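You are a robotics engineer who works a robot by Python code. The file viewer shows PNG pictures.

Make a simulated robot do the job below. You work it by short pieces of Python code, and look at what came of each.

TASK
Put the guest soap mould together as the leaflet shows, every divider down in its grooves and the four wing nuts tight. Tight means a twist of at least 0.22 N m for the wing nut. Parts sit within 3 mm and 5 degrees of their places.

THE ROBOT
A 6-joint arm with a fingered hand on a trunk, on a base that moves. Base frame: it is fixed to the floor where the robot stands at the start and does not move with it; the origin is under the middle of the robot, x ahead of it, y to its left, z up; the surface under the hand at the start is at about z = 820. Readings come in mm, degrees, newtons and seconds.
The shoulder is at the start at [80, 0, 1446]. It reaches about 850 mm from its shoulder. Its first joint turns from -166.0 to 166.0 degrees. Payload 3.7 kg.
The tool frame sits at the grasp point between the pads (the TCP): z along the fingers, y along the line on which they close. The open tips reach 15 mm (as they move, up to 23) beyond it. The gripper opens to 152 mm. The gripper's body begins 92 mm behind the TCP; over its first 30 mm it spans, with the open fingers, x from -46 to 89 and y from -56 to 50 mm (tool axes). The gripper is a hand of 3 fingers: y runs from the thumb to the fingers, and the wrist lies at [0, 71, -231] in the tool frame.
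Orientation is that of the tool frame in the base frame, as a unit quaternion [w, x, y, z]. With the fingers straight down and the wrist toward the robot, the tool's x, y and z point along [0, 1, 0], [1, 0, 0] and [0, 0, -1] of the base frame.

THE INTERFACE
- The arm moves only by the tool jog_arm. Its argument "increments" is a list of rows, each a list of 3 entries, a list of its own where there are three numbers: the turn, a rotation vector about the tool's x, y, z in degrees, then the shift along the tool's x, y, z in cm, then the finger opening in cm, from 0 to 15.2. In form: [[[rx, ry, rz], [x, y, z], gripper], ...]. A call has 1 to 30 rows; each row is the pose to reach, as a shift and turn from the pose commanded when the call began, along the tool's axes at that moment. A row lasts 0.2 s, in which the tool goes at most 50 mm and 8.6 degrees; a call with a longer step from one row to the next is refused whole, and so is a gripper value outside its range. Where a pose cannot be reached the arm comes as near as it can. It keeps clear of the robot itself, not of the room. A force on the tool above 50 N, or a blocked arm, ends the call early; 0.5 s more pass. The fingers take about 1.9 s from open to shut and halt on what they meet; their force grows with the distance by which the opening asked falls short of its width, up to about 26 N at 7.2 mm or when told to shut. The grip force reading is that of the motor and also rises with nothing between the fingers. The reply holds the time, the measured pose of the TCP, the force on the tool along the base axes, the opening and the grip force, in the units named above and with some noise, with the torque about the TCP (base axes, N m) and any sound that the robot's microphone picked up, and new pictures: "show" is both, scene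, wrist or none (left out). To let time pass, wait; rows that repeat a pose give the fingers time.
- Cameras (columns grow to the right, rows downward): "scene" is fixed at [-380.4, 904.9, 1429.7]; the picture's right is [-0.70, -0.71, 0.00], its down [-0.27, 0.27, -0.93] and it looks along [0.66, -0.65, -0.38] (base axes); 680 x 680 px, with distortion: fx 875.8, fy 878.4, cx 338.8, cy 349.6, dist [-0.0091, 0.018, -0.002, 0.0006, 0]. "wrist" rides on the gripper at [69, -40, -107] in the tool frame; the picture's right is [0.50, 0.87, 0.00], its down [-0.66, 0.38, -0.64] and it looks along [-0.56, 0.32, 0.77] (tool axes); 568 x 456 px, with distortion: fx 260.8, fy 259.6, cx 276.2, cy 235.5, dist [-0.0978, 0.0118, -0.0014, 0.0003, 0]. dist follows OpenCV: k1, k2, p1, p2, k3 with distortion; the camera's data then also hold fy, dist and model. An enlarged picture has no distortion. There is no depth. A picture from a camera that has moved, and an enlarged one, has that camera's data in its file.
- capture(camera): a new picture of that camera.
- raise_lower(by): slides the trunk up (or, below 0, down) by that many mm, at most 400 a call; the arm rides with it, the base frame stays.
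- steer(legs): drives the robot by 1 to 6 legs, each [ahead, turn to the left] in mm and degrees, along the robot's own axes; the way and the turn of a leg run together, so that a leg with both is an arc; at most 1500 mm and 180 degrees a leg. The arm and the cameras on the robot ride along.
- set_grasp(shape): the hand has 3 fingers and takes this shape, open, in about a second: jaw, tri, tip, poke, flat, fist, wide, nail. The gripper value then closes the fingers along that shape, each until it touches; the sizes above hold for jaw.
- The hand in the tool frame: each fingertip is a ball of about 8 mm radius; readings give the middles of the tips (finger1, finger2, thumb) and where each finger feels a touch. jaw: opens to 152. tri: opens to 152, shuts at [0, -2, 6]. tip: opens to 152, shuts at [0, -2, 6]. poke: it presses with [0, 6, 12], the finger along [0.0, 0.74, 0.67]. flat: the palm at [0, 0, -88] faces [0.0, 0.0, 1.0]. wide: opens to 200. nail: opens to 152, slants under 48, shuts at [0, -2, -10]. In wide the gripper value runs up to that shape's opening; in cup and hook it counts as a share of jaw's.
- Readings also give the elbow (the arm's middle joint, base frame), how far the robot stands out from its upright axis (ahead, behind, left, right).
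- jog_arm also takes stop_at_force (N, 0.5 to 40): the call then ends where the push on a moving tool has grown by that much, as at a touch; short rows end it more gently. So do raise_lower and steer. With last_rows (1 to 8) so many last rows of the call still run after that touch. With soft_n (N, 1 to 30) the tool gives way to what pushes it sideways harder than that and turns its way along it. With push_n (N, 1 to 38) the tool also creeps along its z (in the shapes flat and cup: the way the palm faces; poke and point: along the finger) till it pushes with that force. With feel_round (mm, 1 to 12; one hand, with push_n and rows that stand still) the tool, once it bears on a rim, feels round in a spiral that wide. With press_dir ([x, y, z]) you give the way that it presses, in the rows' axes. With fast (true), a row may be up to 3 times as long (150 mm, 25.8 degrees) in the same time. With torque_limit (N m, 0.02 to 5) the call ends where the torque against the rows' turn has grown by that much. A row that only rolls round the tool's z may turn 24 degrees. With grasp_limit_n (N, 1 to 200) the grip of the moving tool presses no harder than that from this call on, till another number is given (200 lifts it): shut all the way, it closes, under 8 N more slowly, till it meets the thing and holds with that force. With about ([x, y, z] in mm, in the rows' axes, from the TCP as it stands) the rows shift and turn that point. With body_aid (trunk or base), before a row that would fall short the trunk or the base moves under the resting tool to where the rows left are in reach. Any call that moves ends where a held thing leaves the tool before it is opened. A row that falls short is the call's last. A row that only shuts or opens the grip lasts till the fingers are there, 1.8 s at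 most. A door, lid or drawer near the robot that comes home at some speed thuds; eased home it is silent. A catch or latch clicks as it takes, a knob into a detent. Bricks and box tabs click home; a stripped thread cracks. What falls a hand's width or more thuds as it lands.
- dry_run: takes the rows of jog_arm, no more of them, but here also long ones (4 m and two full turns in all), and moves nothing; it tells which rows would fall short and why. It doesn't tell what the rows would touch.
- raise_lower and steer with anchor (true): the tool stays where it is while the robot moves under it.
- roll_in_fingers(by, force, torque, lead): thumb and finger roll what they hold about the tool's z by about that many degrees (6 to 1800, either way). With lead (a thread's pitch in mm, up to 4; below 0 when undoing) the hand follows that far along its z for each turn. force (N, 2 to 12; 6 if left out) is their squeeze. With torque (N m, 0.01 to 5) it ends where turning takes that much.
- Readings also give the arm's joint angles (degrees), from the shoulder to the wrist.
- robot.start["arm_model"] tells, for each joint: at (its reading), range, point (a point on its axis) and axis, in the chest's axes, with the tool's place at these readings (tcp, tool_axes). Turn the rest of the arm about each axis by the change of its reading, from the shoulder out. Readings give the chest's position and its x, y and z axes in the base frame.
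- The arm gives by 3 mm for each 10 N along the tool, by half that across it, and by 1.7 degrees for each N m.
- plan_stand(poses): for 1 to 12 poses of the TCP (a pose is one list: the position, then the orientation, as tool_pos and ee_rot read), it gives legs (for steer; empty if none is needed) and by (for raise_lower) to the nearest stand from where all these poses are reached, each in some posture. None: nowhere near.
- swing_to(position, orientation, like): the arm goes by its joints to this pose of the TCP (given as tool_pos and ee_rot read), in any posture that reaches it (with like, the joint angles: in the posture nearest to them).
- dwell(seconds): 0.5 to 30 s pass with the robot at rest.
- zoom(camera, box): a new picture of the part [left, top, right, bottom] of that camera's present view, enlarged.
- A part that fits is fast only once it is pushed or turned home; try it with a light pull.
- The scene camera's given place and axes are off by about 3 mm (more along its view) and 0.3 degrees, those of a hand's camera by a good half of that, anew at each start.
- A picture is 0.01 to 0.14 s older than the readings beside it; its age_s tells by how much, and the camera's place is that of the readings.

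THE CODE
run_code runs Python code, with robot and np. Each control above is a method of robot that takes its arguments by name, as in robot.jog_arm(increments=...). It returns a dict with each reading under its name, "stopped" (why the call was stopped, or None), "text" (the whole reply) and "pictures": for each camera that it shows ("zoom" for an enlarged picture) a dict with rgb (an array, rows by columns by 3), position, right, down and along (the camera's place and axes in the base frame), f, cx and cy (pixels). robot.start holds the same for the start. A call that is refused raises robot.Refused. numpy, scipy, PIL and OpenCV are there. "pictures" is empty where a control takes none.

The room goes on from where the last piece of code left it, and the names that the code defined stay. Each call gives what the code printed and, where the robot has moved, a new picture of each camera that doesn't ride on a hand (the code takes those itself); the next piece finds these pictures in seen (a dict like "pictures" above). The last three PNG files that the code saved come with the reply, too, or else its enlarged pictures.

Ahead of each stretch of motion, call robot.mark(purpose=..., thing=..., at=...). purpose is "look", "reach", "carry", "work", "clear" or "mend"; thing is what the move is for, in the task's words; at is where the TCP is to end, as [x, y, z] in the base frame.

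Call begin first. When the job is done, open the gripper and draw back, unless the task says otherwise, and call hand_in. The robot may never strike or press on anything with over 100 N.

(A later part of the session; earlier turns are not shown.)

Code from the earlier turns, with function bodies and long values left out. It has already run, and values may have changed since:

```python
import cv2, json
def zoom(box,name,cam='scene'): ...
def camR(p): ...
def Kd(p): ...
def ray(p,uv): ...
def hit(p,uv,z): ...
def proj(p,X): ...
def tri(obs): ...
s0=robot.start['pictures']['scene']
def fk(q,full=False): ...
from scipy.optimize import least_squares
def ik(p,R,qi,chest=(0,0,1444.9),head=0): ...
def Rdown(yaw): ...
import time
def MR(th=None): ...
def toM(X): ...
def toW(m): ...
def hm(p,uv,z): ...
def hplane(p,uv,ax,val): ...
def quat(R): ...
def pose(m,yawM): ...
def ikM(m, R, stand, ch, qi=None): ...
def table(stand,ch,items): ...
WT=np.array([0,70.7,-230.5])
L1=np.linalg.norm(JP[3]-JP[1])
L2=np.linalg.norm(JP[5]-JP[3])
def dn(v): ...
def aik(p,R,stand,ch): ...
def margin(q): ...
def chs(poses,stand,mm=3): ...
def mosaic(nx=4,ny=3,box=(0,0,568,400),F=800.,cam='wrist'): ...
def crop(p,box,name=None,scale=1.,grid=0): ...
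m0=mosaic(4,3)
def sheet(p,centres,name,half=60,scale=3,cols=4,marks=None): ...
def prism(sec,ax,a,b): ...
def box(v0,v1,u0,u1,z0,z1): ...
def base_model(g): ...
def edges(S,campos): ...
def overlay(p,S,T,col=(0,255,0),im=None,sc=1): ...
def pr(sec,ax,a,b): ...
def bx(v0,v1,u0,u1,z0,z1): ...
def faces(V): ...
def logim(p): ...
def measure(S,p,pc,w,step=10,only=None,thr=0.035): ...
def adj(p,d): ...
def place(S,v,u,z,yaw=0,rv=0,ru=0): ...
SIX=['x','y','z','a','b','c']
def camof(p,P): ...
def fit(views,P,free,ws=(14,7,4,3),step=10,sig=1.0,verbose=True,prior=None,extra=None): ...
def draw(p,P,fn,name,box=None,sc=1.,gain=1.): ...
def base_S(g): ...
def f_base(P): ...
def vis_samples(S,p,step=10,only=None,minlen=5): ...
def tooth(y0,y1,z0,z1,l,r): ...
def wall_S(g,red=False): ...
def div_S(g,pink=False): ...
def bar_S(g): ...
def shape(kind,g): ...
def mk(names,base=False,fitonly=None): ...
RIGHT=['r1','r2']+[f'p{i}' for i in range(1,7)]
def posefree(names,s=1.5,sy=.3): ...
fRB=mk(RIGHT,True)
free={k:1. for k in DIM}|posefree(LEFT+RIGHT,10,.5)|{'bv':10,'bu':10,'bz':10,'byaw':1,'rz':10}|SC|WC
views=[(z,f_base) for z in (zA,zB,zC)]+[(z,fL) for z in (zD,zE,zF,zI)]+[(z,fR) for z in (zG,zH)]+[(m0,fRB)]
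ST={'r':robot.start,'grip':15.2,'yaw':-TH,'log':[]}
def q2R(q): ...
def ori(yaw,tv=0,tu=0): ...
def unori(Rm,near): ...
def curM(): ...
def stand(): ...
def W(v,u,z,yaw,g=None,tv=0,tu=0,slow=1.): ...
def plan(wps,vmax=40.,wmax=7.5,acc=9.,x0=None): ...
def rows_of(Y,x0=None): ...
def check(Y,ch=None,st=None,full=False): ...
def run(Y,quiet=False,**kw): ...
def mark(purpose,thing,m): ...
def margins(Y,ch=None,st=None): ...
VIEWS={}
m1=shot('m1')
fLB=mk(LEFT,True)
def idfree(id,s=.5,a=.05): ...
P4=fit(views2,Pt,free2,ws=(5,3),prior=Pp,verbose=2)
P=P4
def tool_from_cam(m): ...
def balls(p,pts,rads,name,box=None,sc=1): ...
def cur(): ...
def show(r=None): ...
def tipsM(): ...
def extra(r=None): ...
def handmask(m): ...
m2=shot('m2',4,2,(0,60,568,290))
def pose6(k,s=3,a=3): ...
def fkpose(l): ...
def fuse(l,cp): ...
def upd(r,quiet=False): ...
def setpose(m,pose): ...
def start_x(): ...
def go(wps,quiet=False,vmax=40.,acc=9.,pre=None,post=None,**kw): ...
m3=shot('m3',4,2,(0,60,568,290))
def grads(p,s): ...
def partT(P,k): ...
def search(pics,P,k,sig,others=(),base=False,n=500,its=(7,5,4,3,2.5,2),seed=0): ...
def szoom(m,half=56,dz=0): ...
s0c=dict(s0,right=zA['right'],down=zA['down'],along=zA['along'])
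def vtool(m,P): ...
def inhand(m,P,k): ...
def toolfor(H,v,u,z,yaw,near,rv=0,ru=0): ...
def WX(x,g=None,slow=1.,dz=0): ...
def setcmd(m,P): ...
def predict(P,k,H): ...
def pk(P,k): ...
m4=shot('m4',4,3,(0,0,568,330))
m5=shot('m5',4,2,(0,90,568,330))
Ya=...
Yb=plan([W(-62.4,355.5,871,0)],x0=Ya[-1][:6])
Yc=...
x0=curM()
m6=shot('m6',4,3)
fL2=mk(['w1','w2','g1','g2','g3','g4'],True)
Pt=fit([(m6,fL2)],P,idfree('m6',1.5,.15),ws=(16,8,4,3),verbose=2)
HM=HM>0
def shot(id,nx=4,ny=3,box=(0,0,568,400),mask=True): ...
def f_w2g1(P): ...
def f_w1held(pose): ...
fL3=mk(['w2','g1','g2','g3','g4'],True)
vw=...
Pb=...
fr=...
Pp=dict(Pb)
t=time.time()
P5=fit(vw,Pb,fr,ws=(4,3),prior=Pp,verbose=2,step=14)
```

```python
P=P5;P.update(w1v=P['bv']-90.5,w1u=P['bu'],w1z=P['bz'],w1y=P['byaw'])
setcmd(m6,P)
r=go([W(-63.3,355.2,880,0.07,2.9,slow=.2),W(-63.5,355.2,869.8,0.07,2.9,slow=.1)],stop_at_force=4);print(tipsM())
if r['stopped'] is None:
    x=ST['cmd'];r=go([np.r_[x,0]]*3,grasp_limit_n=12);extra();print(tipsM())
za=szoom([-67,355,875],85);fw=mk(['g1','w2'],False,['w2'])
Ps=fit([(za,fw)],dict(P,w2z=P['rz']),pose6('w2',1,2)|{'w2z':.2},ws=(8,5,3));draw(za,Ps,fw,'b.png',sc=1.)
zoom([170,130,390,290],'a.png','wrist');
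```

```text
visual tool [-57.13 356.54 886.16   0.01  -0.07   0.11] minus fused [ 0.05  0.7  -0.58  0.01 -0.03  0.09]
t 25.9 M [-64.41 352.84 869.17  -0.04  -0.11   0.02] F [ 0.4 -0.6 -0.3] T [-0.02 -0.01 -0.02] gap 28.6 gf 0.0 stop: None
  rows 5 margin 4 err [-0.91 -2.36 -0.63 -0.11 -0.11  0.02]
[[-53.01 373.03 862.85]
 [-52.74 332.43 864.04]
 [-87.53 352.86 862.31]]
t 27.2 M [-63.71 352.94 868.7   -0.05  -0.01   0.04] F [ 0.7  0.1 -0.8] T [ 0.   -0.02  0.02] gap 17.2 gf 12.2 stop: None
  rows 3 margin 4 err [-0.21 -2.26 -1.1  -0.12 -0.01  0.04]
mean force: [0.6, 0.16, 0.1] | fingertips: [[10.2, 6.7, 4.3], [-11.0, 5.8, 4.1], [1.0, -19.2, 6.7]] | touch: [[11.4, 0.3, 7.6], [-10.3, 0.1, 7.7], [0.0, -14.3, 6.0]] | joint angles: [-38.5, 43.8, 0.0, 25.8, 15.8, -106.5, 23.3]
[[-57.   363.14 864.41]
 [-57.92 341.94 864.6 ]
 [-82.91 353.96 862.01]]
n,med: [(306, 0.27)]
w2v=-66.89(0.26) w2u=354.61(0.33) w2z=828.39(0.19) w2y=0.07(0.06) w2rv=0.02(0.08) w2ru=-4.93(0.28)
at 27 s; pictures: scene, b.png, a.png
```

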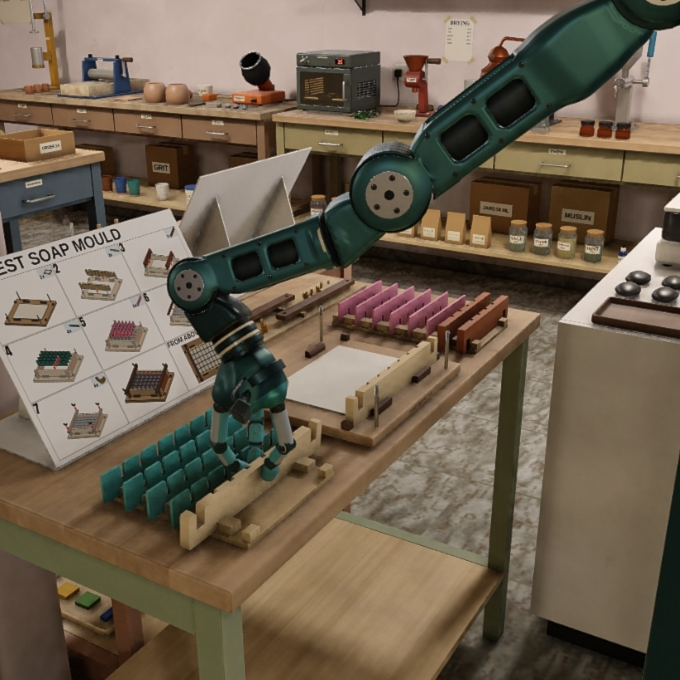

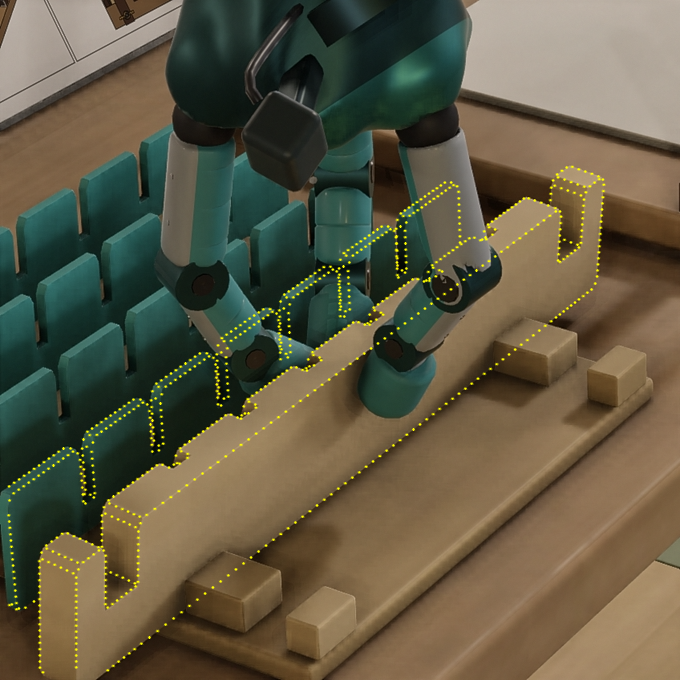

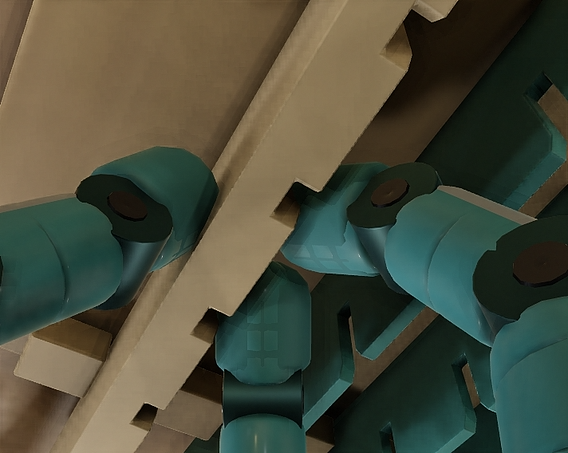

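```python
ST['chain']=curM()+np.array([0,.7,.3,0,0,0]);ST['errs']=[]
def start_x(): return ST['chain'].copy()
def go(wps,quiet=False,vmax=40.,acc=9.,post=None,gain=.3,**kw):
    x0=start_x();Y=plan(wps,vmax=vmax,wmax=7.5*vmax/40,acc=acc,x0=x0) if isinstance(wps,list) and isinstance(wps[0],dict) else np.array(wps,float)
    if post is not None: Y=np.vstack([Y]+[np.r_[Y[-1][:6],g] for g in post])
    m=margins(Y)
    if m.min()<0.3 or len(Y)>30:
        check(Y,full=True);raise RuntimeError('margin/rows')
    r=robot.jog_arm(increments=rows_of(Y,x0),**kw);ST['yaw']=Y[-1][3];ST['grip']=float(Y[-1][6])
    if r['stopped'] is not None:
        import re;k=re.search(r'row (\d+)',r['stopped']);k=int(k.group(1))-1 if k else len(Y)-1;ST['yaw']=Y[min(k,len(Y)-1)][3]
    upd(r,quiet);x=curM()
    if r['stopped'] is None and not any(k in kw for k in ('push_n','soft_n')):
        e=x-Y[-1][:6];ST['errs'].append(np.r_[e,Y[-1][:6]-x0]);ST['chain']=Y[-1][:6]+gain*e*(np.linalg.norm(r['wrist_force'])<2.5)
    elif r['stopped'] and 'line' in r['stopped']:
        Z=np.vstack([x0,Y[:,:6]]);Z=np.vstack([np.linspace(a,b,20) for a,b in zip(Z,Z[1:])]);ST['chain']=Z[np.linalg.norm(Z[:,:3]-x[:3],axis=1).argmin()];e=x-ST['chain']
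    else: ST['chain']=x.copy();e=x-Y[-1][:6]
    if not quiet: print('  rows',len(Y),'margin %.0f'%m.min(),'err',e)
    return r
def setcmd(m,P,gain=.4):
    p,R=vtool(m,P);v=np.r_[toM(p),unori(MR().T@R,ST['yaw'])];print('visual tool',v,'minus fused',v-curM(),'minus chain',v-ST['chain']);ST['vis']=v
    ST['chain']=ST['chain']+gain*(v-ST['chain'])*np.array([1,1,1,.5,.5,.5])
mark('carry','second long wall',[86,5.8,880])
Y=plan([W(-60.6,353.6,870,0,slow=.08),W(-60,353.6,884,0,slow=.2),W(-52,353,901,-2,slow=.4),W(-38,348,922,-22),W(-20,320,938,-70),W(20,200,962,-115),W(70,40,960,-172),W(86,5,935,-180),W(86,4,905,-180)],x0=start_x(),acc=8)
print(len(Y),margins(Y).round(0))
k=18;r=go(Y[:k]) if len(Y)>30 and False else None
```

```text
33 [ 2.  7.  3.  1. -1. -2. -2. -1.  0.  2.  4.  6.  9. 12. 14. 17. 19. 20. 22. 24. 26. 29. 32. 35. 35. 30. 25. 20. 16. 13. 14. 16. 16.]
at 27 s; pictures: none, as the robot has not moved
```

```python
Y=plan([W(-60.6,353.6,871,0,slow=.1),W(-59,353.6,884,0,slow=.25),W(-46,353,901,-0.5,slow=.5),W(-32,350,919,-8),W(-20,320,938,-70),W(20,200,962,-115),W(70,40,958,-172),W(86,4,905,-180)],x0=start_x(),acc=10,vmax=44,wmax=8.3)
print(len(Y),margins(Y).round(0));print(Y[:9].round(0),Y[-6:].round(0))
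d=robot.dry_run(increments=rows_of(Y,start_x())[:30])['text'];print(d)
```

```text
29 [ 3.  5.  2.  1.  0. -0.  0.  2.  3.  6.  8. 11. 14. 17. 19. 21. 23. 25. 28. 31. 35. 36. 30. 24. 19. 16. 15. 16. 16.]
[[-61. 354. 871.  -0.  -0.   0.   0.]
 [-59. 354. 880.   0.   0.   0.   0.]
 [-54. 353. 892.  -0.   0.   0.   0.]
 [-41. 352. 908.  -2.   0.   0.   0.]
 [-32. 350. 919.  -7.   0.   0.   0.]
 [-29. 347. 923. -15.   0.   0.   0.]
 [-27. 344. 927. -23.   0.   0.   0.]
 [-26. 341. 929. -31.   0.   0.   0.]
 [-25. 338. 931. -39.   0.   0.   0.]] [[  58.   75.  960. -161.    0.    0.    0.]
 [  66.   50.  959. -169.    0.    0.    0.]
 [  76.   26.  946. -176.    0.    0.    0.]
 [  81.   14.  924. -178.    0.    0.    0.]
 [  85.    7.  910. -179.    0.    0.    0.]
 [  86.    4.  905. -180.    0.    0.    0.]]
every row is in reach
fingertips at the last pose, as now bent (base frame): [[630.0, -20.0, 903.0], [624.0, 0.0, 903.0], [651.0, -4.0, 900.0]]
at 27 s; pictures: scene
```

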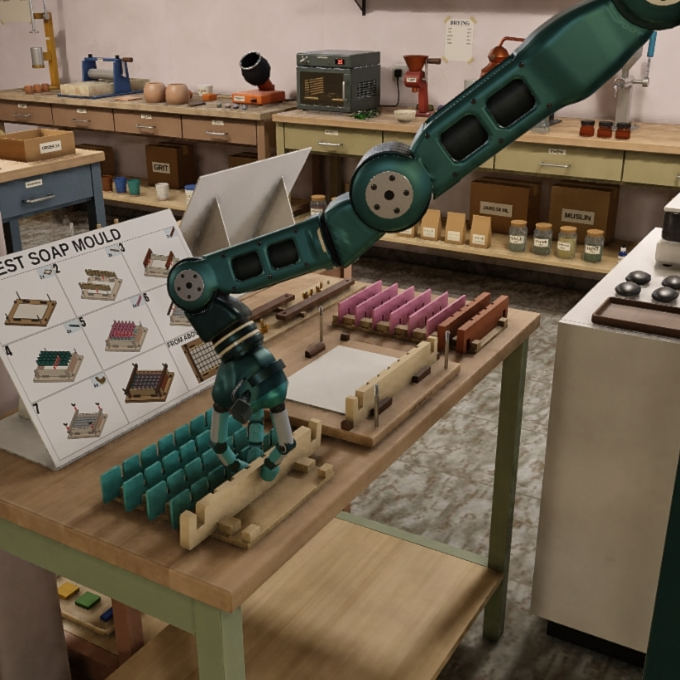

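```python
Y[3,:4]=[-42.5,352,908,-0.6]
_m=margins
def margins(Y,ch=None,st=None): return _m(Y,ch,st)+0.8
Hn=(Rdown(0).T@np.eye(3),np.array([2.0,-7.1,41.0]))
r=go(Y);extra()
def look_held(id,k,H,placed,base=True,scene=True,sig=(2,3,2,2,2,4),box=(0,0,568,330),ny=3,show_=True):
    m=shot(id,4,ny,box);Pt=predict(P,k,H)
    fb=mk(list(placed)+[k],base,list(placed));fw=mk(list(placed)+[k],2 if base else False,[k])
    Pt=fit([(m,fb)],Pt,idfree(id,.8,.1),ws=(8,4,3),verbose=2)
    pics=[m]+([szoom(pk(Pt,k)[:3]+[0,0,20],82)] if scene else [])
    Ps=search(pics,Pt,k,sig,others=placed,base=base,n=250,its=(6,4,3,2))
    Ps=fit([(p,fw) for p in pics],Ps,pose6(k,3,4),ws=(5,3));print('pred',pk(Pt,k),'seen',pk(Ps,k))
    if show_:
        draw(m,Ps,fw,'a.png',(0,0,2200,1300),.55,1.1)
        if scene: draw(pics[1],Ps,fw,'b.png')
    return m,Ps
m7,Ps=look_held('m7','w2',Hn,['w1'])
```

```text
t 33.5 M [  86.37    5.23  907.05 -179.88   -0.09   -0.18] F [-0.6  0.4 -0.7] T [-0.01 -0.04  0.03] gap 17.3 gf 12.0 stop: None
  rows 29 margin 1 err [ 0.37  1.23  2.05  0.12 -0.09 -0.18]
fingertips: [[10.2, 6.7, 4.3], [-10.1, 6.0, 3.7], [1.0, -19.2, 6.7]] | touch: [[10.1, 0.1, 5.3], [-9.9, 0.0, 6.7], [1.2, -13.3, 6.0]] | joint angles: [3.0, 35.1, 0.0, 51.8, 14.8, -49.3, 156.3]
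n,med: [(462, 0.44)]
m7_x=-0.12(0.19) m7_y=-0.77(0.31) m7_z=-0.17(0.15) m7_a=0.05(0.06) m7_b=-0.01(0.05) m7_c=-0.04(0.05)
n,med: [(260, 0.37), (385, 0.29)]
w2v=92.64(0.11) w2u=3.91(0.07) w2z=866.67(0.10) w2y=-179.62(0.03) w2rv=-2.10(0.07) w2ru=-2.62(0.16)
pred [  93.4     3.12  866.05 -179.88    0.18   -0.09] seen [  92.64    3.91  866.67 -179.62   -2.1    -2.62]
at 47 s; pictures: scene, a.png, b.png
```

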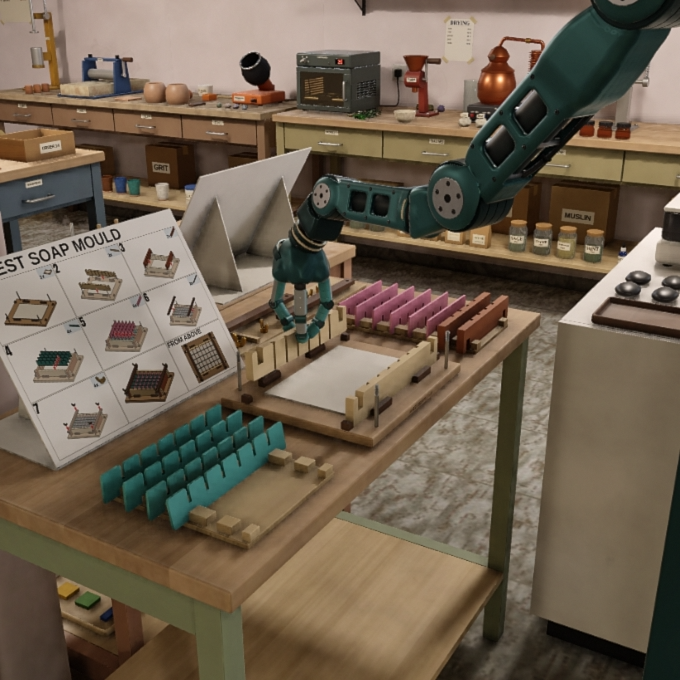

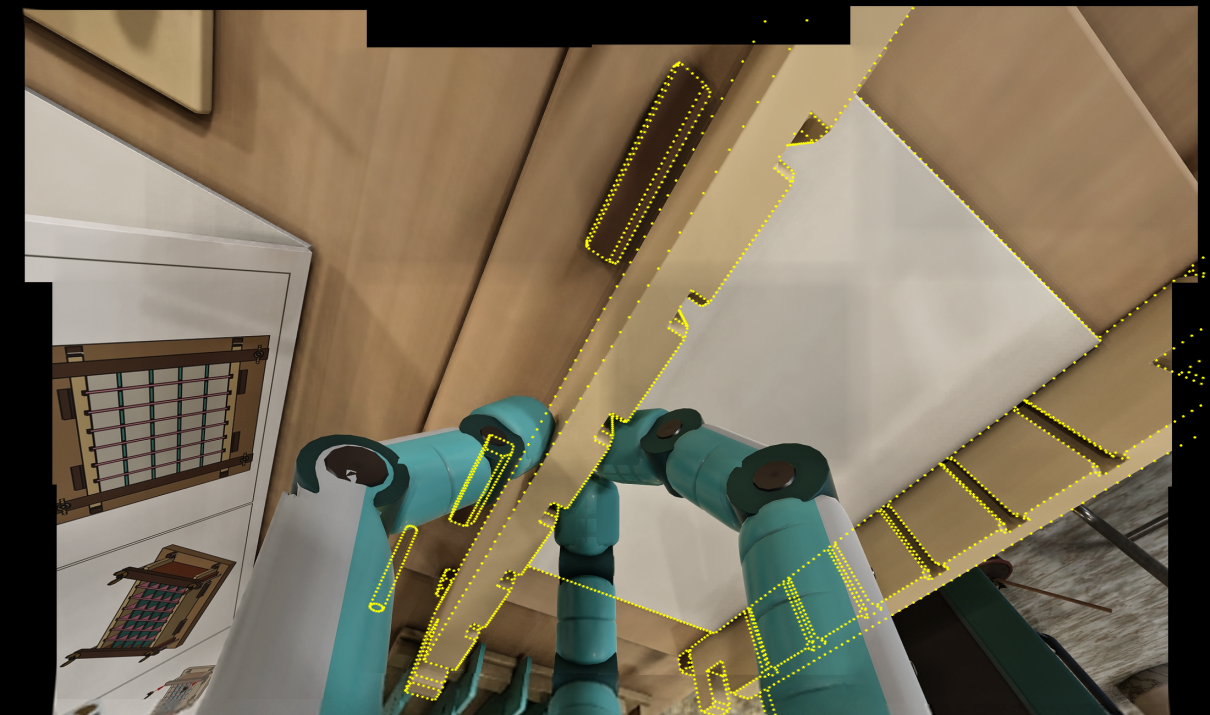

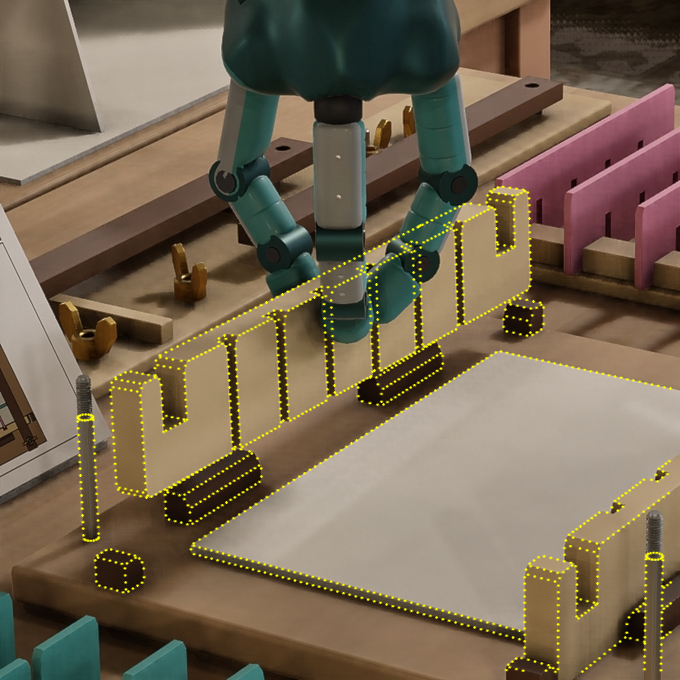

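```python
fw=mk(['w1','w2'],2,['w2']);za=szoom([92,5,886],82)
Pq=fit([(za,fw)],Ps,pose6('w2',.3,1)|{'w2y':.1},ws=(5,3))
H=inhand(m7,Ps,'w2');setcmd(m7,Ps)
x=toolfor(H,P['bv']+90.5,P['bu'],P['bz'],P['byaw']-180,-180);print(x)
if abs(Pq['w2rv']-Ps['w2rv'])<.4:
    r=go([WX(x,dz=17,slow=.15),WX(x,dz=-2,slow=.09)],stop_at_force=5);extra()
    Pt=predict(P,'w2',H);print('pred',pk(Pt,'w2'));za=szoom([92,5,862],82)
    Pq=fit([(za,fw)],Pt,pose6('w2',1,1),ws=(8,5,3));draw(za,Pq,fw,'b.png')
```

```text
n,med: [(392, 0.23)]
w2v=92.63(0.19) w2u=3.91(0.25) w2z=866.66(0.15) w2y=-179.59(0.06) w2rv=-2.13(0.08) w2ru=-2.79(0.34)
visual tool [  86.89    4.61  906.62 -179.85   -0.03   -0.2 ] minus fused [ 0.53 -0.62 -0.43  0.03  0.06 -0.03] minus chain [ 0.78  0.24  1.    0.11 -0.01 -0.15]
[  85.47    7.99  878.85 -180.09    2.59   -2.3 ]
t 55.0 M [  85.73    8.59  880.13 -179.93    2.23   -2.31] F [-0.6  0.1 -0.9] T [-0.02 -0.   -0.02] gap 17.2 gf 11.7 stop: stopped in row 9: the force on the tool changed by as much as was asked; the commanded pose now lies on the row's line, as far along as the tool got
  rows 9 margin 16 err [ 0.26  0.6  -0.02  0.16 -0.35 -0.01]
fingertips: [[10.2, 6.7, 4.3], [-10.1, 6.0, 3.7], [1.0, -19.2, 6.7]] | touch: [[10.0, 0.1, 5.7], [-9.8, 0.4, 5.5], [0.2, -13.9, 6.3]] | joint angles: [2.0, 33.5, 0.0, 48.1, 14.5, -41.1, 154.9] | stopped in row 9: the force on the tool changed by as much as was asked; the commanded pose now lies on the row's line, as far along as the tool got
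pred [  93.04    6.42  840.49 -179.75    0.02   -0.36]
n,med: [(312, 0.19)]
w2v=92.87(0.53) w2u=6.68(0.78) w2z=839.71(0.40) w2y=-179.86(0.07) w2rv=-0.02(0.10) w2ru=-0.32(0.42)
at 56 s; pictures: scene, b.png
```

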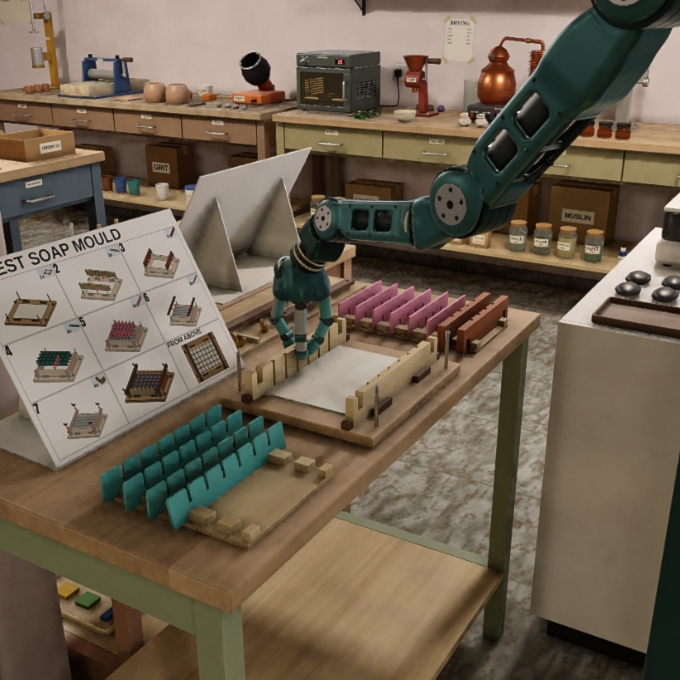

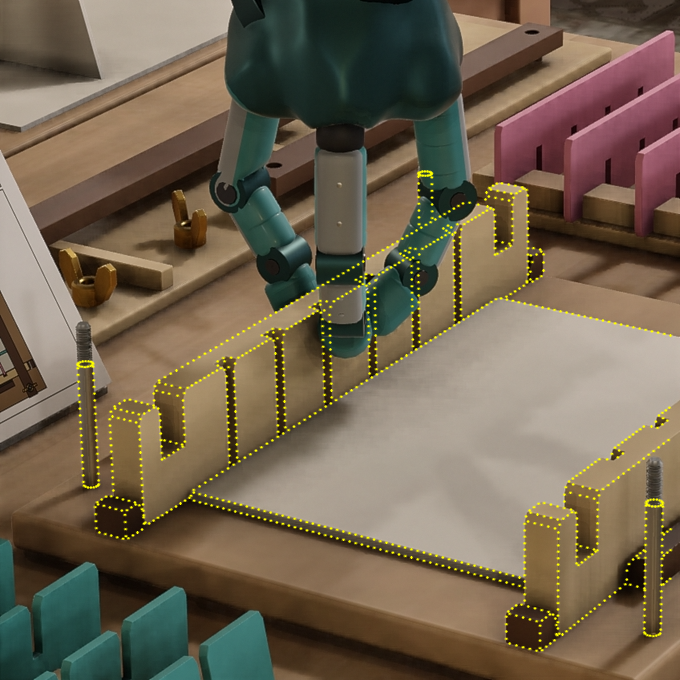

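```python
P.update(w2v=P['bv']+90.5,w2u=P['bu'],w2z=P['bz'],w2y=P['byaw']-180)
bv,bu=P['bv'],P['bu']
def rng_(poses,st,mm=2):
    ok=[c for c in range(1200,1480,5) if min(margin(aik(m,Rdown(y),st,c)) for m,y in poses)>mm]
    return (min(ok),max(ok)) if ok else None
def report(st):
    print('STAND',st)
    for n,ps in {'r1 y0':[([-98,-327,869],0),([-95,-327,888],0)],'r2 y0':[([-60,-327,869],0),([-57,-327,888],0)],'r1 y180':[([-112,-327,869],-180),([-112,-327,930],-180)],
      'r+ -90':[([bv,bu+117,880],-90),([bv,bu+117,958],-90)],'r- -90':[([bv,bu-131,880],-90),([bv,bu-131,958],-90)],'r- +90':[([bv,bu-117,880],90),([bv,bu-117,958],90)],
      'g1':[([-33,355,866],180),([-33,355,935],180)],'g4':[([81,355,866],180),([81,355,935],180)],'gp1':[([bv-55,bu,882],180),([bv-55,bu,935],180)],'gp4':[([bv+47,bu,882],180),([bv+47,bu,935],180)],
      'p1':[([-32,-326,866],-180),([-32,-326,935],-180)],'p6':[([158,-326,866],-180),([158,-326,935],-180)],'pp+':[([bv,bu+88,890],-90),([bv,bu+88,950],-90)],'pp-':[([bv,bu-82,890],-90),([bv,bu-82,950],-90)]}.items():
        print('  ',n,rng_(ps,st),end=';')
    print()
for st in [(-425,-20,0),(-425,-60,0),(-425,-90,0),(-450,-60,0),(-470,-40,0),(-425,-180,0)]: report(st)
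```

```text
STAND (-425, -20, 0)
   r1 y0 (1470, 1475);   r2 y0 (1455, 1475);   r1 y180 (1295, 1475);   r+ -90 (1365, 1475);   r- -90 None;   r- +90 (1400, 1475);   g1 (1210, 1475);   g4 (1200, 1410);   gp1 None;   gp4 None;   p1 (1245, 1475);   p6 (1200, 1390);   pp+ (1380, 1475);   pp- None;
STAND (-425, -60, 0)
   r1 y0 None;   r2 y0 None;   r1 y180 (1300, 1475);   r+ -90 (1340, 1475);   r- -90 None;   r- +90 (1430, 1475);   g1 (1200, 1465);   g4 (1200, 1355);   gp1 (1315, 1475);   gp4 (1395, 1475);   p1 (1260, 1475);   p6 (1200, 1425);   pp+ (1350, 1475);   pp- (1460, 1475);
STAND (-425, -90, 0)
   r1 y0 None;   r2 y0 None;   r1 y180 (1305, 1475);   r+ -90 (1320, 1475);   r- -90 None;   r- +90 (1445, 1475);   g1 (1200, 1425);   g4 (1200, 1300);   gp1 (1285, 1475);   gp4 (1285, 1475);   p1 (1270, 1475);   p6 (1200, 1445);   pp+ (1335, 1475);   pp- (1445, 1475);
STAND (-450, -60, 0)
   r1 y0 None;   r2 y0 (1465, 1475);   r1 y180 (1290, 1475);   r+ -90 (1330, 1475);   r- -90 None;   r- +90 (1420, 1475);   g1 (1200, 1445);   g4 (1200, 1315);   gp1 (1335, 1475);   gp4 (1415, 1475);   p1 (1245, 1475);   p6 (1200, 1390);   pp+ (1345, 1475);   pp- (1450, 1475);
STAND (-470, -40, 0)
   r1 y0 (1465, 1475);   r2 y0 (1440, 1450);   r1 y180 (1270, 1475);   r+ -90 (1335, 1475);   r- -90 (1475, 1475);   r- +90 (1395, 1475);   g1 (1200, 1455);   g4 (1200, 1320);   gp1 (1465, 1475);   gp4 None;   p1 (1220, 1475);   p6 (1200, 1335);   pp+ (1350, 1475);   pp- (1450, 1475);
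STAND (-425, -180, 0)
   r1 y0 None;   r2 y0 None;   r1 y180 (1305, 1475);   r+ -90 (1260, 1475);   r- -90 (1425, 1475);   r- +90 None;   g1 (1200, 1245);   g4 None;   gp1 (1285, 1475);   gp4 (1225, 1475);   p1 (1280, 1475);   p6 (1200, 1475);   pp+ (1275, 1475);   pp- (1385, 1475);
at 56 s; pictures: none, as the robot has not moved
```

```python
def rng2(poses,st,mm=2):
    ok=[c for c in range(1200,1480,5) if min(margin(aik(x[:3],ori(*x[3:]),st,c)) for x in poses)>mm]
    return (min(ok),max(ok)) if ok else None
for st in [(-425,-20,0),(-425,0,0),(-425,20,0),(-440,-10,0),(-455,-30,0),(-425,45,0)]:
    print(st,end=' ')
    for n,ps in {'r1y0':[[-98,-327,869,0],[-95,-327,888,0]],'r2y0':[[-60,-327,869,0],[-57,-327,888,0]],'r+':[[bv,bu+117,880,-90],[bv,bu+117,958,-90]],'r-':[[bv,bu-117,880,90],[bv,bu-117,958,90]]}.items(): print(n,rng2(ps,st,3),end=' ')
    for tu in (-6,-9,-12):
        print('| tu',tu,rng2([[v,u,z,180,0,tu] for v,u in [(-33,355),(81,355),(bv-55,bu),(bv+47,bu)] for z in (866,945)],st,3),end=' ')
    print()
```

```text
(-425, -20, 0) r1y0 (1475, 1475) r2y0 (1460, 1475) r+ (1375, 1475) r- (1410, 1475) | tu -6 None | tu -9 None | tu -12 None 
(-425, 0, 0) r1y0 (1460, 1475) r2y0 (1445, 1460) r+ (1385, 1475) r- (1395, 1475) | tu -6 None | tu -9 None | tu -12 None 
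(-425, 20, 0) r1y0 (1445, 1475) r2y0 (1425, 1440) r+ (1400, 1475) r- (1380, 1475) | tu -6 None | tu -9 None | tu -12 None 
(-440, -10, 0) r1y0 (1460, 1475) r2y0 (1440, 1455) r+ (1375, 1475) r- (1395, 1475) | tu -6 None | tu -9 None | tu -12 None 
(-455, -30, 0) r1y0 (1470, 1475) r2y0 (1450, 1455) r+ (1355, 1475) r- (1405, 1475) | tu -6 None | tu -9 None | tu -12 None 
(-425, 45, 0) r1y0 (1425, 1455) r2y0 (1405, 1415) r+ (1415, 1475) r- (1365, 1475) | tu -6 None | tu -9 None | tu -12 None
at 56 s; pictures: none, as the robot has not moved
```

```python
for st in [(-425,0,0),(-425,-90,0)]:
  for tu in (0,-9,9):
    print(st,tu,[rng2([[v,u,z,180,0,tu] for z in (866,935)],st,2) for v,u in [(-33,355),(5,355),(43,355),(81,355),(bv-55,bu),(bv-21,bu),(bv+13,bu),(bv+47,bu)]])
    print('   ',aik([bv-55,bu,900],ori(180,0,tu),st,1400))
for st in [(-425,0,0),(-440,-10,0)]:
    print(st,[rng2([[v,u,z,-120,0,0] for z in (866,935)],st,2) for v,u in [(-26,355),(12,355),(50,355),(88,355),(bv-48,bu),(bv-14,bu),(bv+20,bu),(bv+54,bu)]])
```

```text
(-425, 0, 0) 0 [(1225, 1475), (1200, 1475), (1200, 1470), (1200, 1430), None, None, None, None]
    [  -1.5   -11.25  124.74   -1.01  -73.51 -178.56]
(-425, 0, 0) -9 [(1230, 1475), (1200, 1460), (1200, 1425), (1200, 1385), None, None, None, None]
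    [ -10.69  -10.72  123.64  -14.23  -74.53 -173.58]
(-425, 0, 0) 9 [(1215, 1475), (1200, 1475), (1200, 1475), (1200, 1465), None, None, None, None]
    [  7.76 -11.04 123.92  12.36 -73.88 176.29]
(-425, -90, 0) 0 [(1200, 1425), (1200, 1395), (1200, 1355), (1200, 1300), (1285, 1475), (1275, 1475), (1275, 1475), (1285, 1475)]
    [ -23.36   -7.88  121.67  -15.19  -76.64 -158.1 ]
(-425, -90, 0) -9 [(1200, 1370), (1200, 1330), (1200, 1275), None, (1305, 1475), (1315, 1475), (1325, 1475), (1335, 1475)]
    [ -30.73   -5.26  118.45  -25.89  -81.16 -155.97]
(-425, -90, 0) 9 [(1200, 1465), (1200, 1440), (1200, 1405), (1200, 1360), (1285, 1475), (1270, 1475), (1255, 1475), (1235, 1475)]
    [ -15.08  -10.04  123.03   -3.1   -72.27 -161.79]
(-425, 0, 0) [(1290, 1475), (1200, 1475), (1200, 1475), (1200, 1445), (1350, 1475), (1340, 1475), (1325, 1475), (1305, 1475)]
(-440, -10, 0) [(1265, 1475), (1200, 1475), (1200, 1460), (1200, 1415), (1340, 1475), (1325, 1475), (1310, 1475), (1290, 1475)]
at 56 s; pictures: none, as the robot has not moved
```

```python
def simlegs(st,legs,n=12):
    v,u,h=st;out=[(v,u,h)]
    for L,a in legs:
        for i in range(n):
            hm_=h+a/n/2;v+=L/n*np.cos(np.radians(hm_));u+=L/n*np.sin(np.radians(hm_));h+=a/n;out.append((v,u,h))
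    return np.array(out)
def extent(o):
    h=np.radians(o[:,2]);ev=np.maximum(268,304*np.abs(np.sin(h))+100*np.abs(np.cos(h)));eu=np.maximum(268,304*np.abs(np.cos(h))+100*np.abs(np.sin(h)))
    return (o[:,0]+ev).max(),(o[:,1]-eu).min()
st,ch=stand();goal=(-438,32,-15)
s=least_squares(lambda x:np.r_[simlegs(st,[(x[0],x[1]),(x[2],goal[2]-st[2]-x[1])])[-1,:2]-goal[:2],(x[0]-x[2])*.01],[90,-80,90]);x=s.x
legs=[[round(x[0],1),round(x[1],1)],[round(x[2],1),round(goal[2]-st[2]-x[1],1)]];o=simlegs(st,legs);print(legs,o[-1],extent(o))
hx=[10,-70,945,-112,0,0]
print([round(margin(aik(hx[:3],ori(*hx[3:]),s_,ch))) for s_ in o])
print(hm(s0,(498,642),0),[toM(hit(adj(s0c,[P['S'+k] for k in SIX]),q,z)) for q,z in [((498,642),0),((503,573),203),((558,322),820),((531,614),100)]])
x0=start_x()
mark('clear','second long wall',hx)
r=go([np.r_[x0,g] for g in (2.6,3.4,3.6)],quiet=True);show()
r=go([W(85,8,905,-179,3.6,slow=.5),W(60,-15,940,-155),W(*hx[:4],3.0)])
```

```text
[[np.float64(91.1), np.float64(-88.1)], [np.float64(91.1), np.float64(87.8)]] [-437.89   32.    -14.97] (np.float64(-158.45368314741415), np.float64(-287.5162496437222))
[19, 17, 16, 16, 16, 16, 17, 18, 19, 21, 22, 24, 26, 25, 23, 22, 21, 19, 18, 17, 15, 14, 12, 11, 10]
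[-140.77 -485.34    0.  ] [array([-136.14, -476.78,    0.  ]), array([-136.65, -469.47,  203.  ]), array([-200.93, -486.57,  820.  ]), array([-204.21, -491.3 ,  100.  ])]
t 58.4 M [  85.8     8.92  880.24 -179.9     2.29   -2.25] F [ 0.7 -0.3  0.4] T [-0.02  0.01 -0.02] gap 36.0 gf 0.1 stop: None
t 62.5 M [  10.12  -70.41  944.57 -112.01    0.2    -0.06] F [-0.1 -0.2 -0.5] T [-0.01 -0.02  0.03] gap 30.6 gf 0.1 stop: None
  rows 14 margin 17 err [ 0.12 -0.41 -0.43 -0.01  0.2  -0.06]
at 63 s; pictures: scene
```

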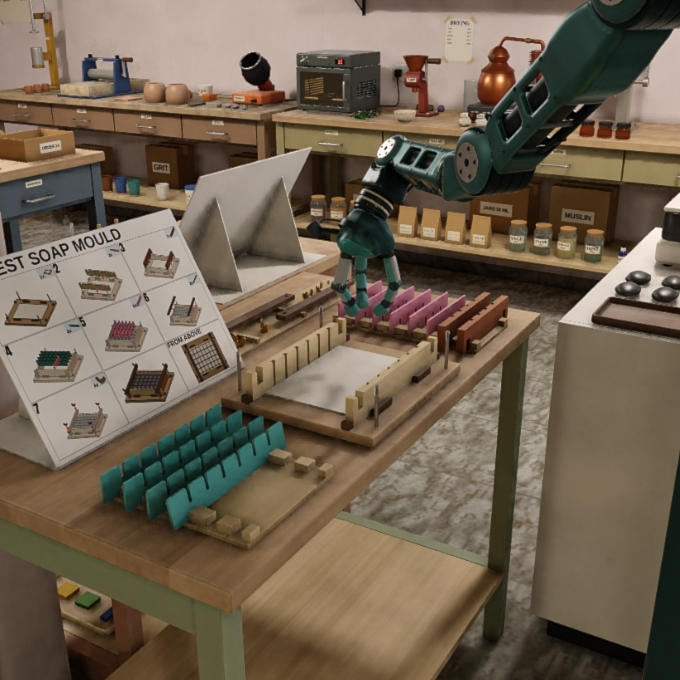

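```python
m8=shot('m8',4,3,(0,0,568,330));fwalls=mk(['w1','w2'],True)
P=fit([(m8,fwalls)],P,idfree('m8',.8,.1),ws=(8,4,3),verbose=2)
zs=[szoom([-88,90,865],56),szoom([-88,-90,865],56),szoom([92,90,865],56),szoom([92,-60,865],56)]
Pq=fit([(p,fwalls) for p in [m8]+zs],P,posefree(['w1','w2'],1,.3)|idfree('m8',.5,.07)|{'w1z':.5,'w2z':.5},ws=(4,3));P=Pq
print('base',P['bv'],P['bu'],P['bz'],P['byaw'])
mark('reach','end wall',[10,-70,945])
r=upd(robot.steer(legs=[[float(a),float(b)] for a,b in legs],anchor=True));print(r['text']);print(stand())
```

```text
n,med: [(711, 0.43)]
m8_x=1.26(0.18) m8_y=-0.52(0.21) m8_z=-0.37(0.12) m8_a=0.06(0.05) m8_b=-0.09(0.04) m8_c=0.01(0.03)
n,med: [(705, 0.33), (606, 0.27), (452, 0.26), (585, 0.37), (575, 0.24)]
w1v=-88.12(0.08) w1u=5.99(0.12) w1y=0.11(0.03) w2v=93.03(0.06) w2u=6.18(0.10) w2y=-179.89(0.03) w1z=839.36(0.08) w2z=839.32(0.07)
base 2.5286184374776006 5.813474916449848 839.2607078156965 0.09822715261006446
t 104.6 M [  10.23  -70.15  944.88 -112.1    -0.13   -0.1 ] F [-0.5 -1.   0. ] T [ 0.    0.   -0.01] gap 30.7 gf 0.1 stop: None
time_s: 104.6
tool_pos: [577.7, -101.3, 944.4]
ee_rot: [0.0, 0.998, -0.065, -0.001]
wrist_force: [-0.2, -1.1, 0.0]
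ft_torque: [0.0, 0.0, -0.01]
finger_gap: 30.7
grip_force: 0.1
shape: jaw
fingertips: [[19.4, 10.8, 6.1], [-20.0, 10.8, 6.0], [0.4, -23.3, 5.4]]
joint angles: [10.4, 14.2, 0.0, 94.8, 41.7, -105.8, 101.0]
elbow: [312.0, -128.3, 1123.7]
trunk travel left (down, up): [-806.0, 34.0]
robot x, y, heading: [119.2, -111.5, 1.0]
stands out: [562.0, 268.0, 304.0, 304.0]
chest position: [117.3, -109.4, 1445.7]
chest axes: [[0.9999, 0.0171, -0.0001], [-0.0171, 0.9999, 0.0001], [0.0001, -0.0001, 1.0]]
((np.float64(-437.3273833366596), np.float64(38.09182354944916), np.float64(-13.68858340545115)), np.float64(1445.7))
at 106 s; pictures: scene, 232_zoom.png, 233_zoom.png, 234_zoom.png
```

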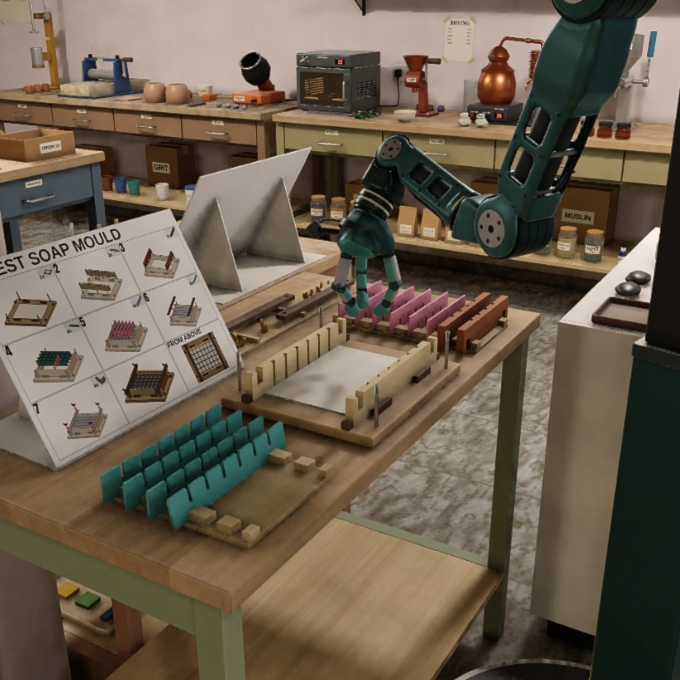

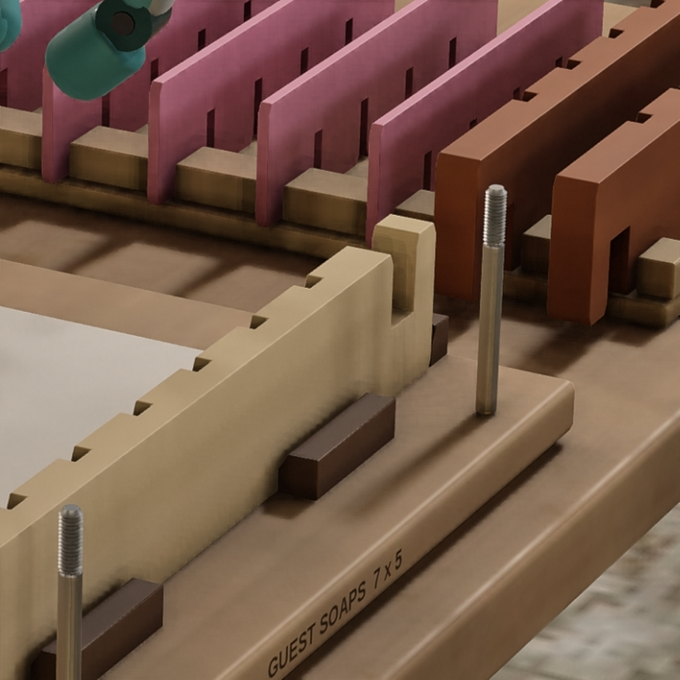

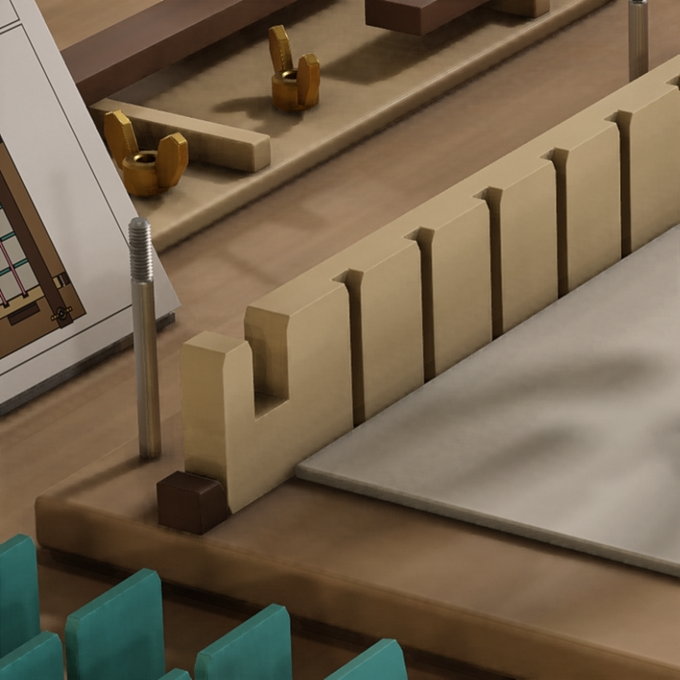

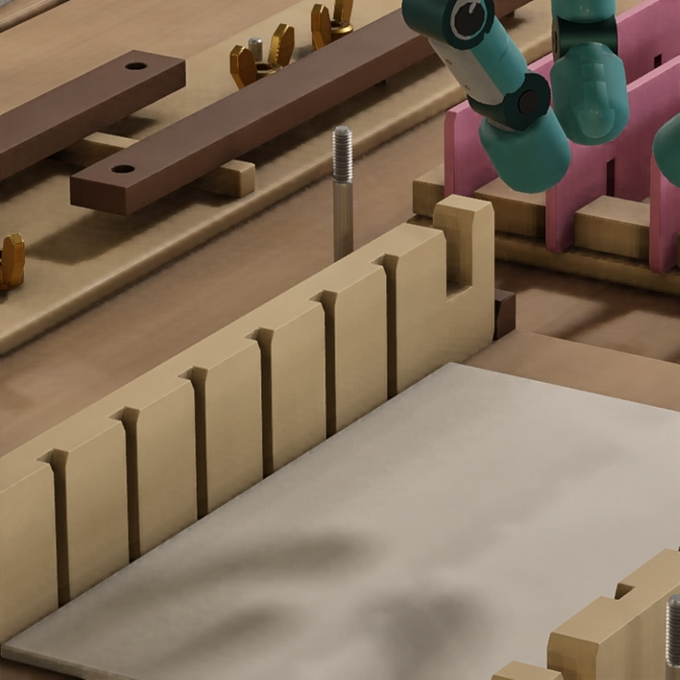

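```python
margins=lambda Y,ch=None,st=None:_m(Y,ch,st)+0.3
ST['chain']=curM()
def optimise(wps,sig,ch=None,want=4,iters=400,x0=None,seed=0,zmin=None,**kw):
    rng=np.random.default_rng(seed);x0=start_x() if x0 is None else x0;base_=np.array([w['x'] for w in wps]);sig=np.array(sig,float)
    def ev(X):
        w2=[dict(w,x=x) for w,x in zip(wps,X)];Y=plan(w2,x0=x0,**kw);s,c=stand();c=ch or c;m=[]
        for y in Y:
            R=ori(*y[3:6]);q=aik(y[:3],R,s,c)
            if q is None:
                w=y[:3]+R@WT-np.array([s[0]+80*np.cos(np.radians(s[2])),s[1]+80*np.sin(np.radians(s[2])),c]);m.append(-6-(np.linalg.norm(w)-L1-L2)*.5)
            else: m.append(margin(q))
        m=np.array(m);return -(np.maximum(want-m,0)**2).sum()-0.3*(((X-base_)/np.maximum(sig,1e-6))**2).sum()-5*max(0,len(Y)-30),w2,m
    X=base_.copy();b,w2,m=ev(X)
    for i in range(iters):
        if m.min()>=want-.5 and len(m)<=30: break
        Xn=X+rng.normal(size=X.shape)*sig*rng.choice([.1,.3,.6])*(rng.random(X.shape)<.5)
        if zmin is not None: Xn[:,2]=np.maximum(Xn[:,2],zmin)
        c=ev(Xn)
        if c[0]>b: b,w2,m=c;X=Xn
    print('opt',len(m),'rows, margin %.1f'%m.min(),[w['x'].round(0).tolist() for w in w2]);return w2
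st,ch=stand()
for n,ps in {'r1y0':[[-98,-327,870,0],[-95,-327,888,0]],'r2y0':[[-60,-327,870,0],[-57,-327,888,0]],'r+':[[bv,bu+117,880,-90],[bv,bu+117,958,-90]],'r-':[[bv,bu-117,880,90],[bv,bu-117,958,90]]}.items(): print(n,rng2(ps,st,2))
Z=np.zeros(6)
w=optimise([W(15,-190,925,-75,2.8),W(-40,-290,905,-30,2.5),W(-96,-326.7,889,0.1,2.5)],[[25,25,8,8,0,0],[25,15,5,8,0,0],Z],zmin=[925,898,0],want=3)
check(plan(w,x0=start_x()),full=True)
```

```text
r1y0 (1435, 1465)
r2y0 (1415, 1430)
r+ (1390, 1475)
r- (1370, 1475)
opt 21 rows, margin 1.7 [[26.0, -216.0, 927.0, -98.0, 0.0, 0.0], [-21.0, -276.0, 904.0, -31.0, 0.0, 0.0], [-96.0, -327.0, 889.0, 0.0, 0.0, 0.0]]
[  11.  -76.  944. -112.   -0.   -0.    3.] [  11.   15.   94.   42. -106.  100.] 9
[  14.  -91.  943. -112.   -0.   -0.    3.] [  13.   16.   91.   42. -107.   98.] 8
[  18. -114.  940. -111.   -0.   -0.    3.] [  16.   19.   87.   42. -108.   94.] 7
[  22. -147.  937. -108.   -0.   -0.    3.] [  19.   23.   80.   41. -109.   87.] 6
[  25. -186.  932. -104.   -0.   -0.    3.] [  23.   29.   69.   39. -110.   77.] 5
[  26. -219.  926.  -97.    0.    0.    3.] [  26.   35.   56.   36. -111.   65.] 4
[  24. -232.  922.  -89.    0.    0.    3.] [  26.   39.   48.   32. -112.   55.] 3
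[  20. -239.  920.  -82.    0.    0.    3.] [  26.   42.   42.   28. -113.   46.] 2
[  16. -245.  917.  -74.    0.    0.    3.] [  26.   44.   36.   23. -113.   37.] 2
[  11. -250.  915.  -67.    0.    0.    3.] [  26.   47.   31.   18. -113.   29.] 2
[   6. -254.  913.  -59.    0.    0.    3.] [  26.   48.   27.   13. -113.   21.] 2
[  -0. -259.  911.  -52.    0.    0.    3.] [  26.   50.   23.    8. -112.   13.] 3
[  -7. -264.  909.  -44.    0.    0.    3.] [  26.   50.   22.    3. -112.    5.] 2
[ -14. -270.  906.  -37.    0.    0.    3.] [  26.   50.   22.   -2. -112.   -3.] 2
[ -23. -278.  903.  -29.    0.    0.    2.] [  26.   49.   24.   -7. -112.  -11.] 3
[ -36. -288.  900.  -22.    0.    0.    2.] [  27.   46.   29.  -13. -113.  -20.] 2
[ -53. -300.  897.  -14.    0.    0.    2.] [  28.   42.   35.  -19. -113.  -29.] 2
[ -70. -310.  894.   -8.    0.    0.    2.] [  30.   39.   41.  -24. -113.  -38.] 2
[ -83. -319.  891.   -4.    0.    0.    2.] [  31.   37.   45.  -27. -112.  -44.] 3
[ -92. -324.  890.   -1.    0.    0.    2.] [  32.   36.   47.  -29. -111.  -48.] 4
[ -96. -327.  889.    0.    0.    0.    2.] [  32.   35.   48.  -30. -110.  -50.] 5
21 rows; min margin 1.7 at row 8; max joint step 13
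at 106 s; pictures: none, as the robot has not moved
```

```python
w[-1]['x'][2]=893;w[1]['x'][2]=906;w[1]['x'][0]=-19
mark('reach','end wall',[-98,-326.7,870]);r=go(w)
m9=shot('m9',4,3);fR2=mk(RIGHT)
Pt=fit([(m9,fR2)],P,idfree('m9',1.5,.12),ws=(12,6,3),verbose=2)
draw(m9,Pt,fR2,'a.png',(0,0,2200,1500),.55,1.1)
```

```text
t 110.6 M [ -94.93 -328.76  892.74    0.25    0.2     0.26] F [-1.1  0.6  0. ] T [ 0.01  0.05 -0.02] gap 26.8 gf 0.1 stop: None
  rows 21 margin 1 err [ 1.07 -2.06 -0.26  0.15  0.2   0.26]
n,med: [(1060, 0.38)]
m9_x=-0.77(0.11) m9_y=0.70(0.16) m9_z=1.08(0.11) m9_a=0.09(0.05) m9_b=-0.16(0.04) m9_c=-0.06(0.03)
at 121 s; pictures: scene, a.png
```

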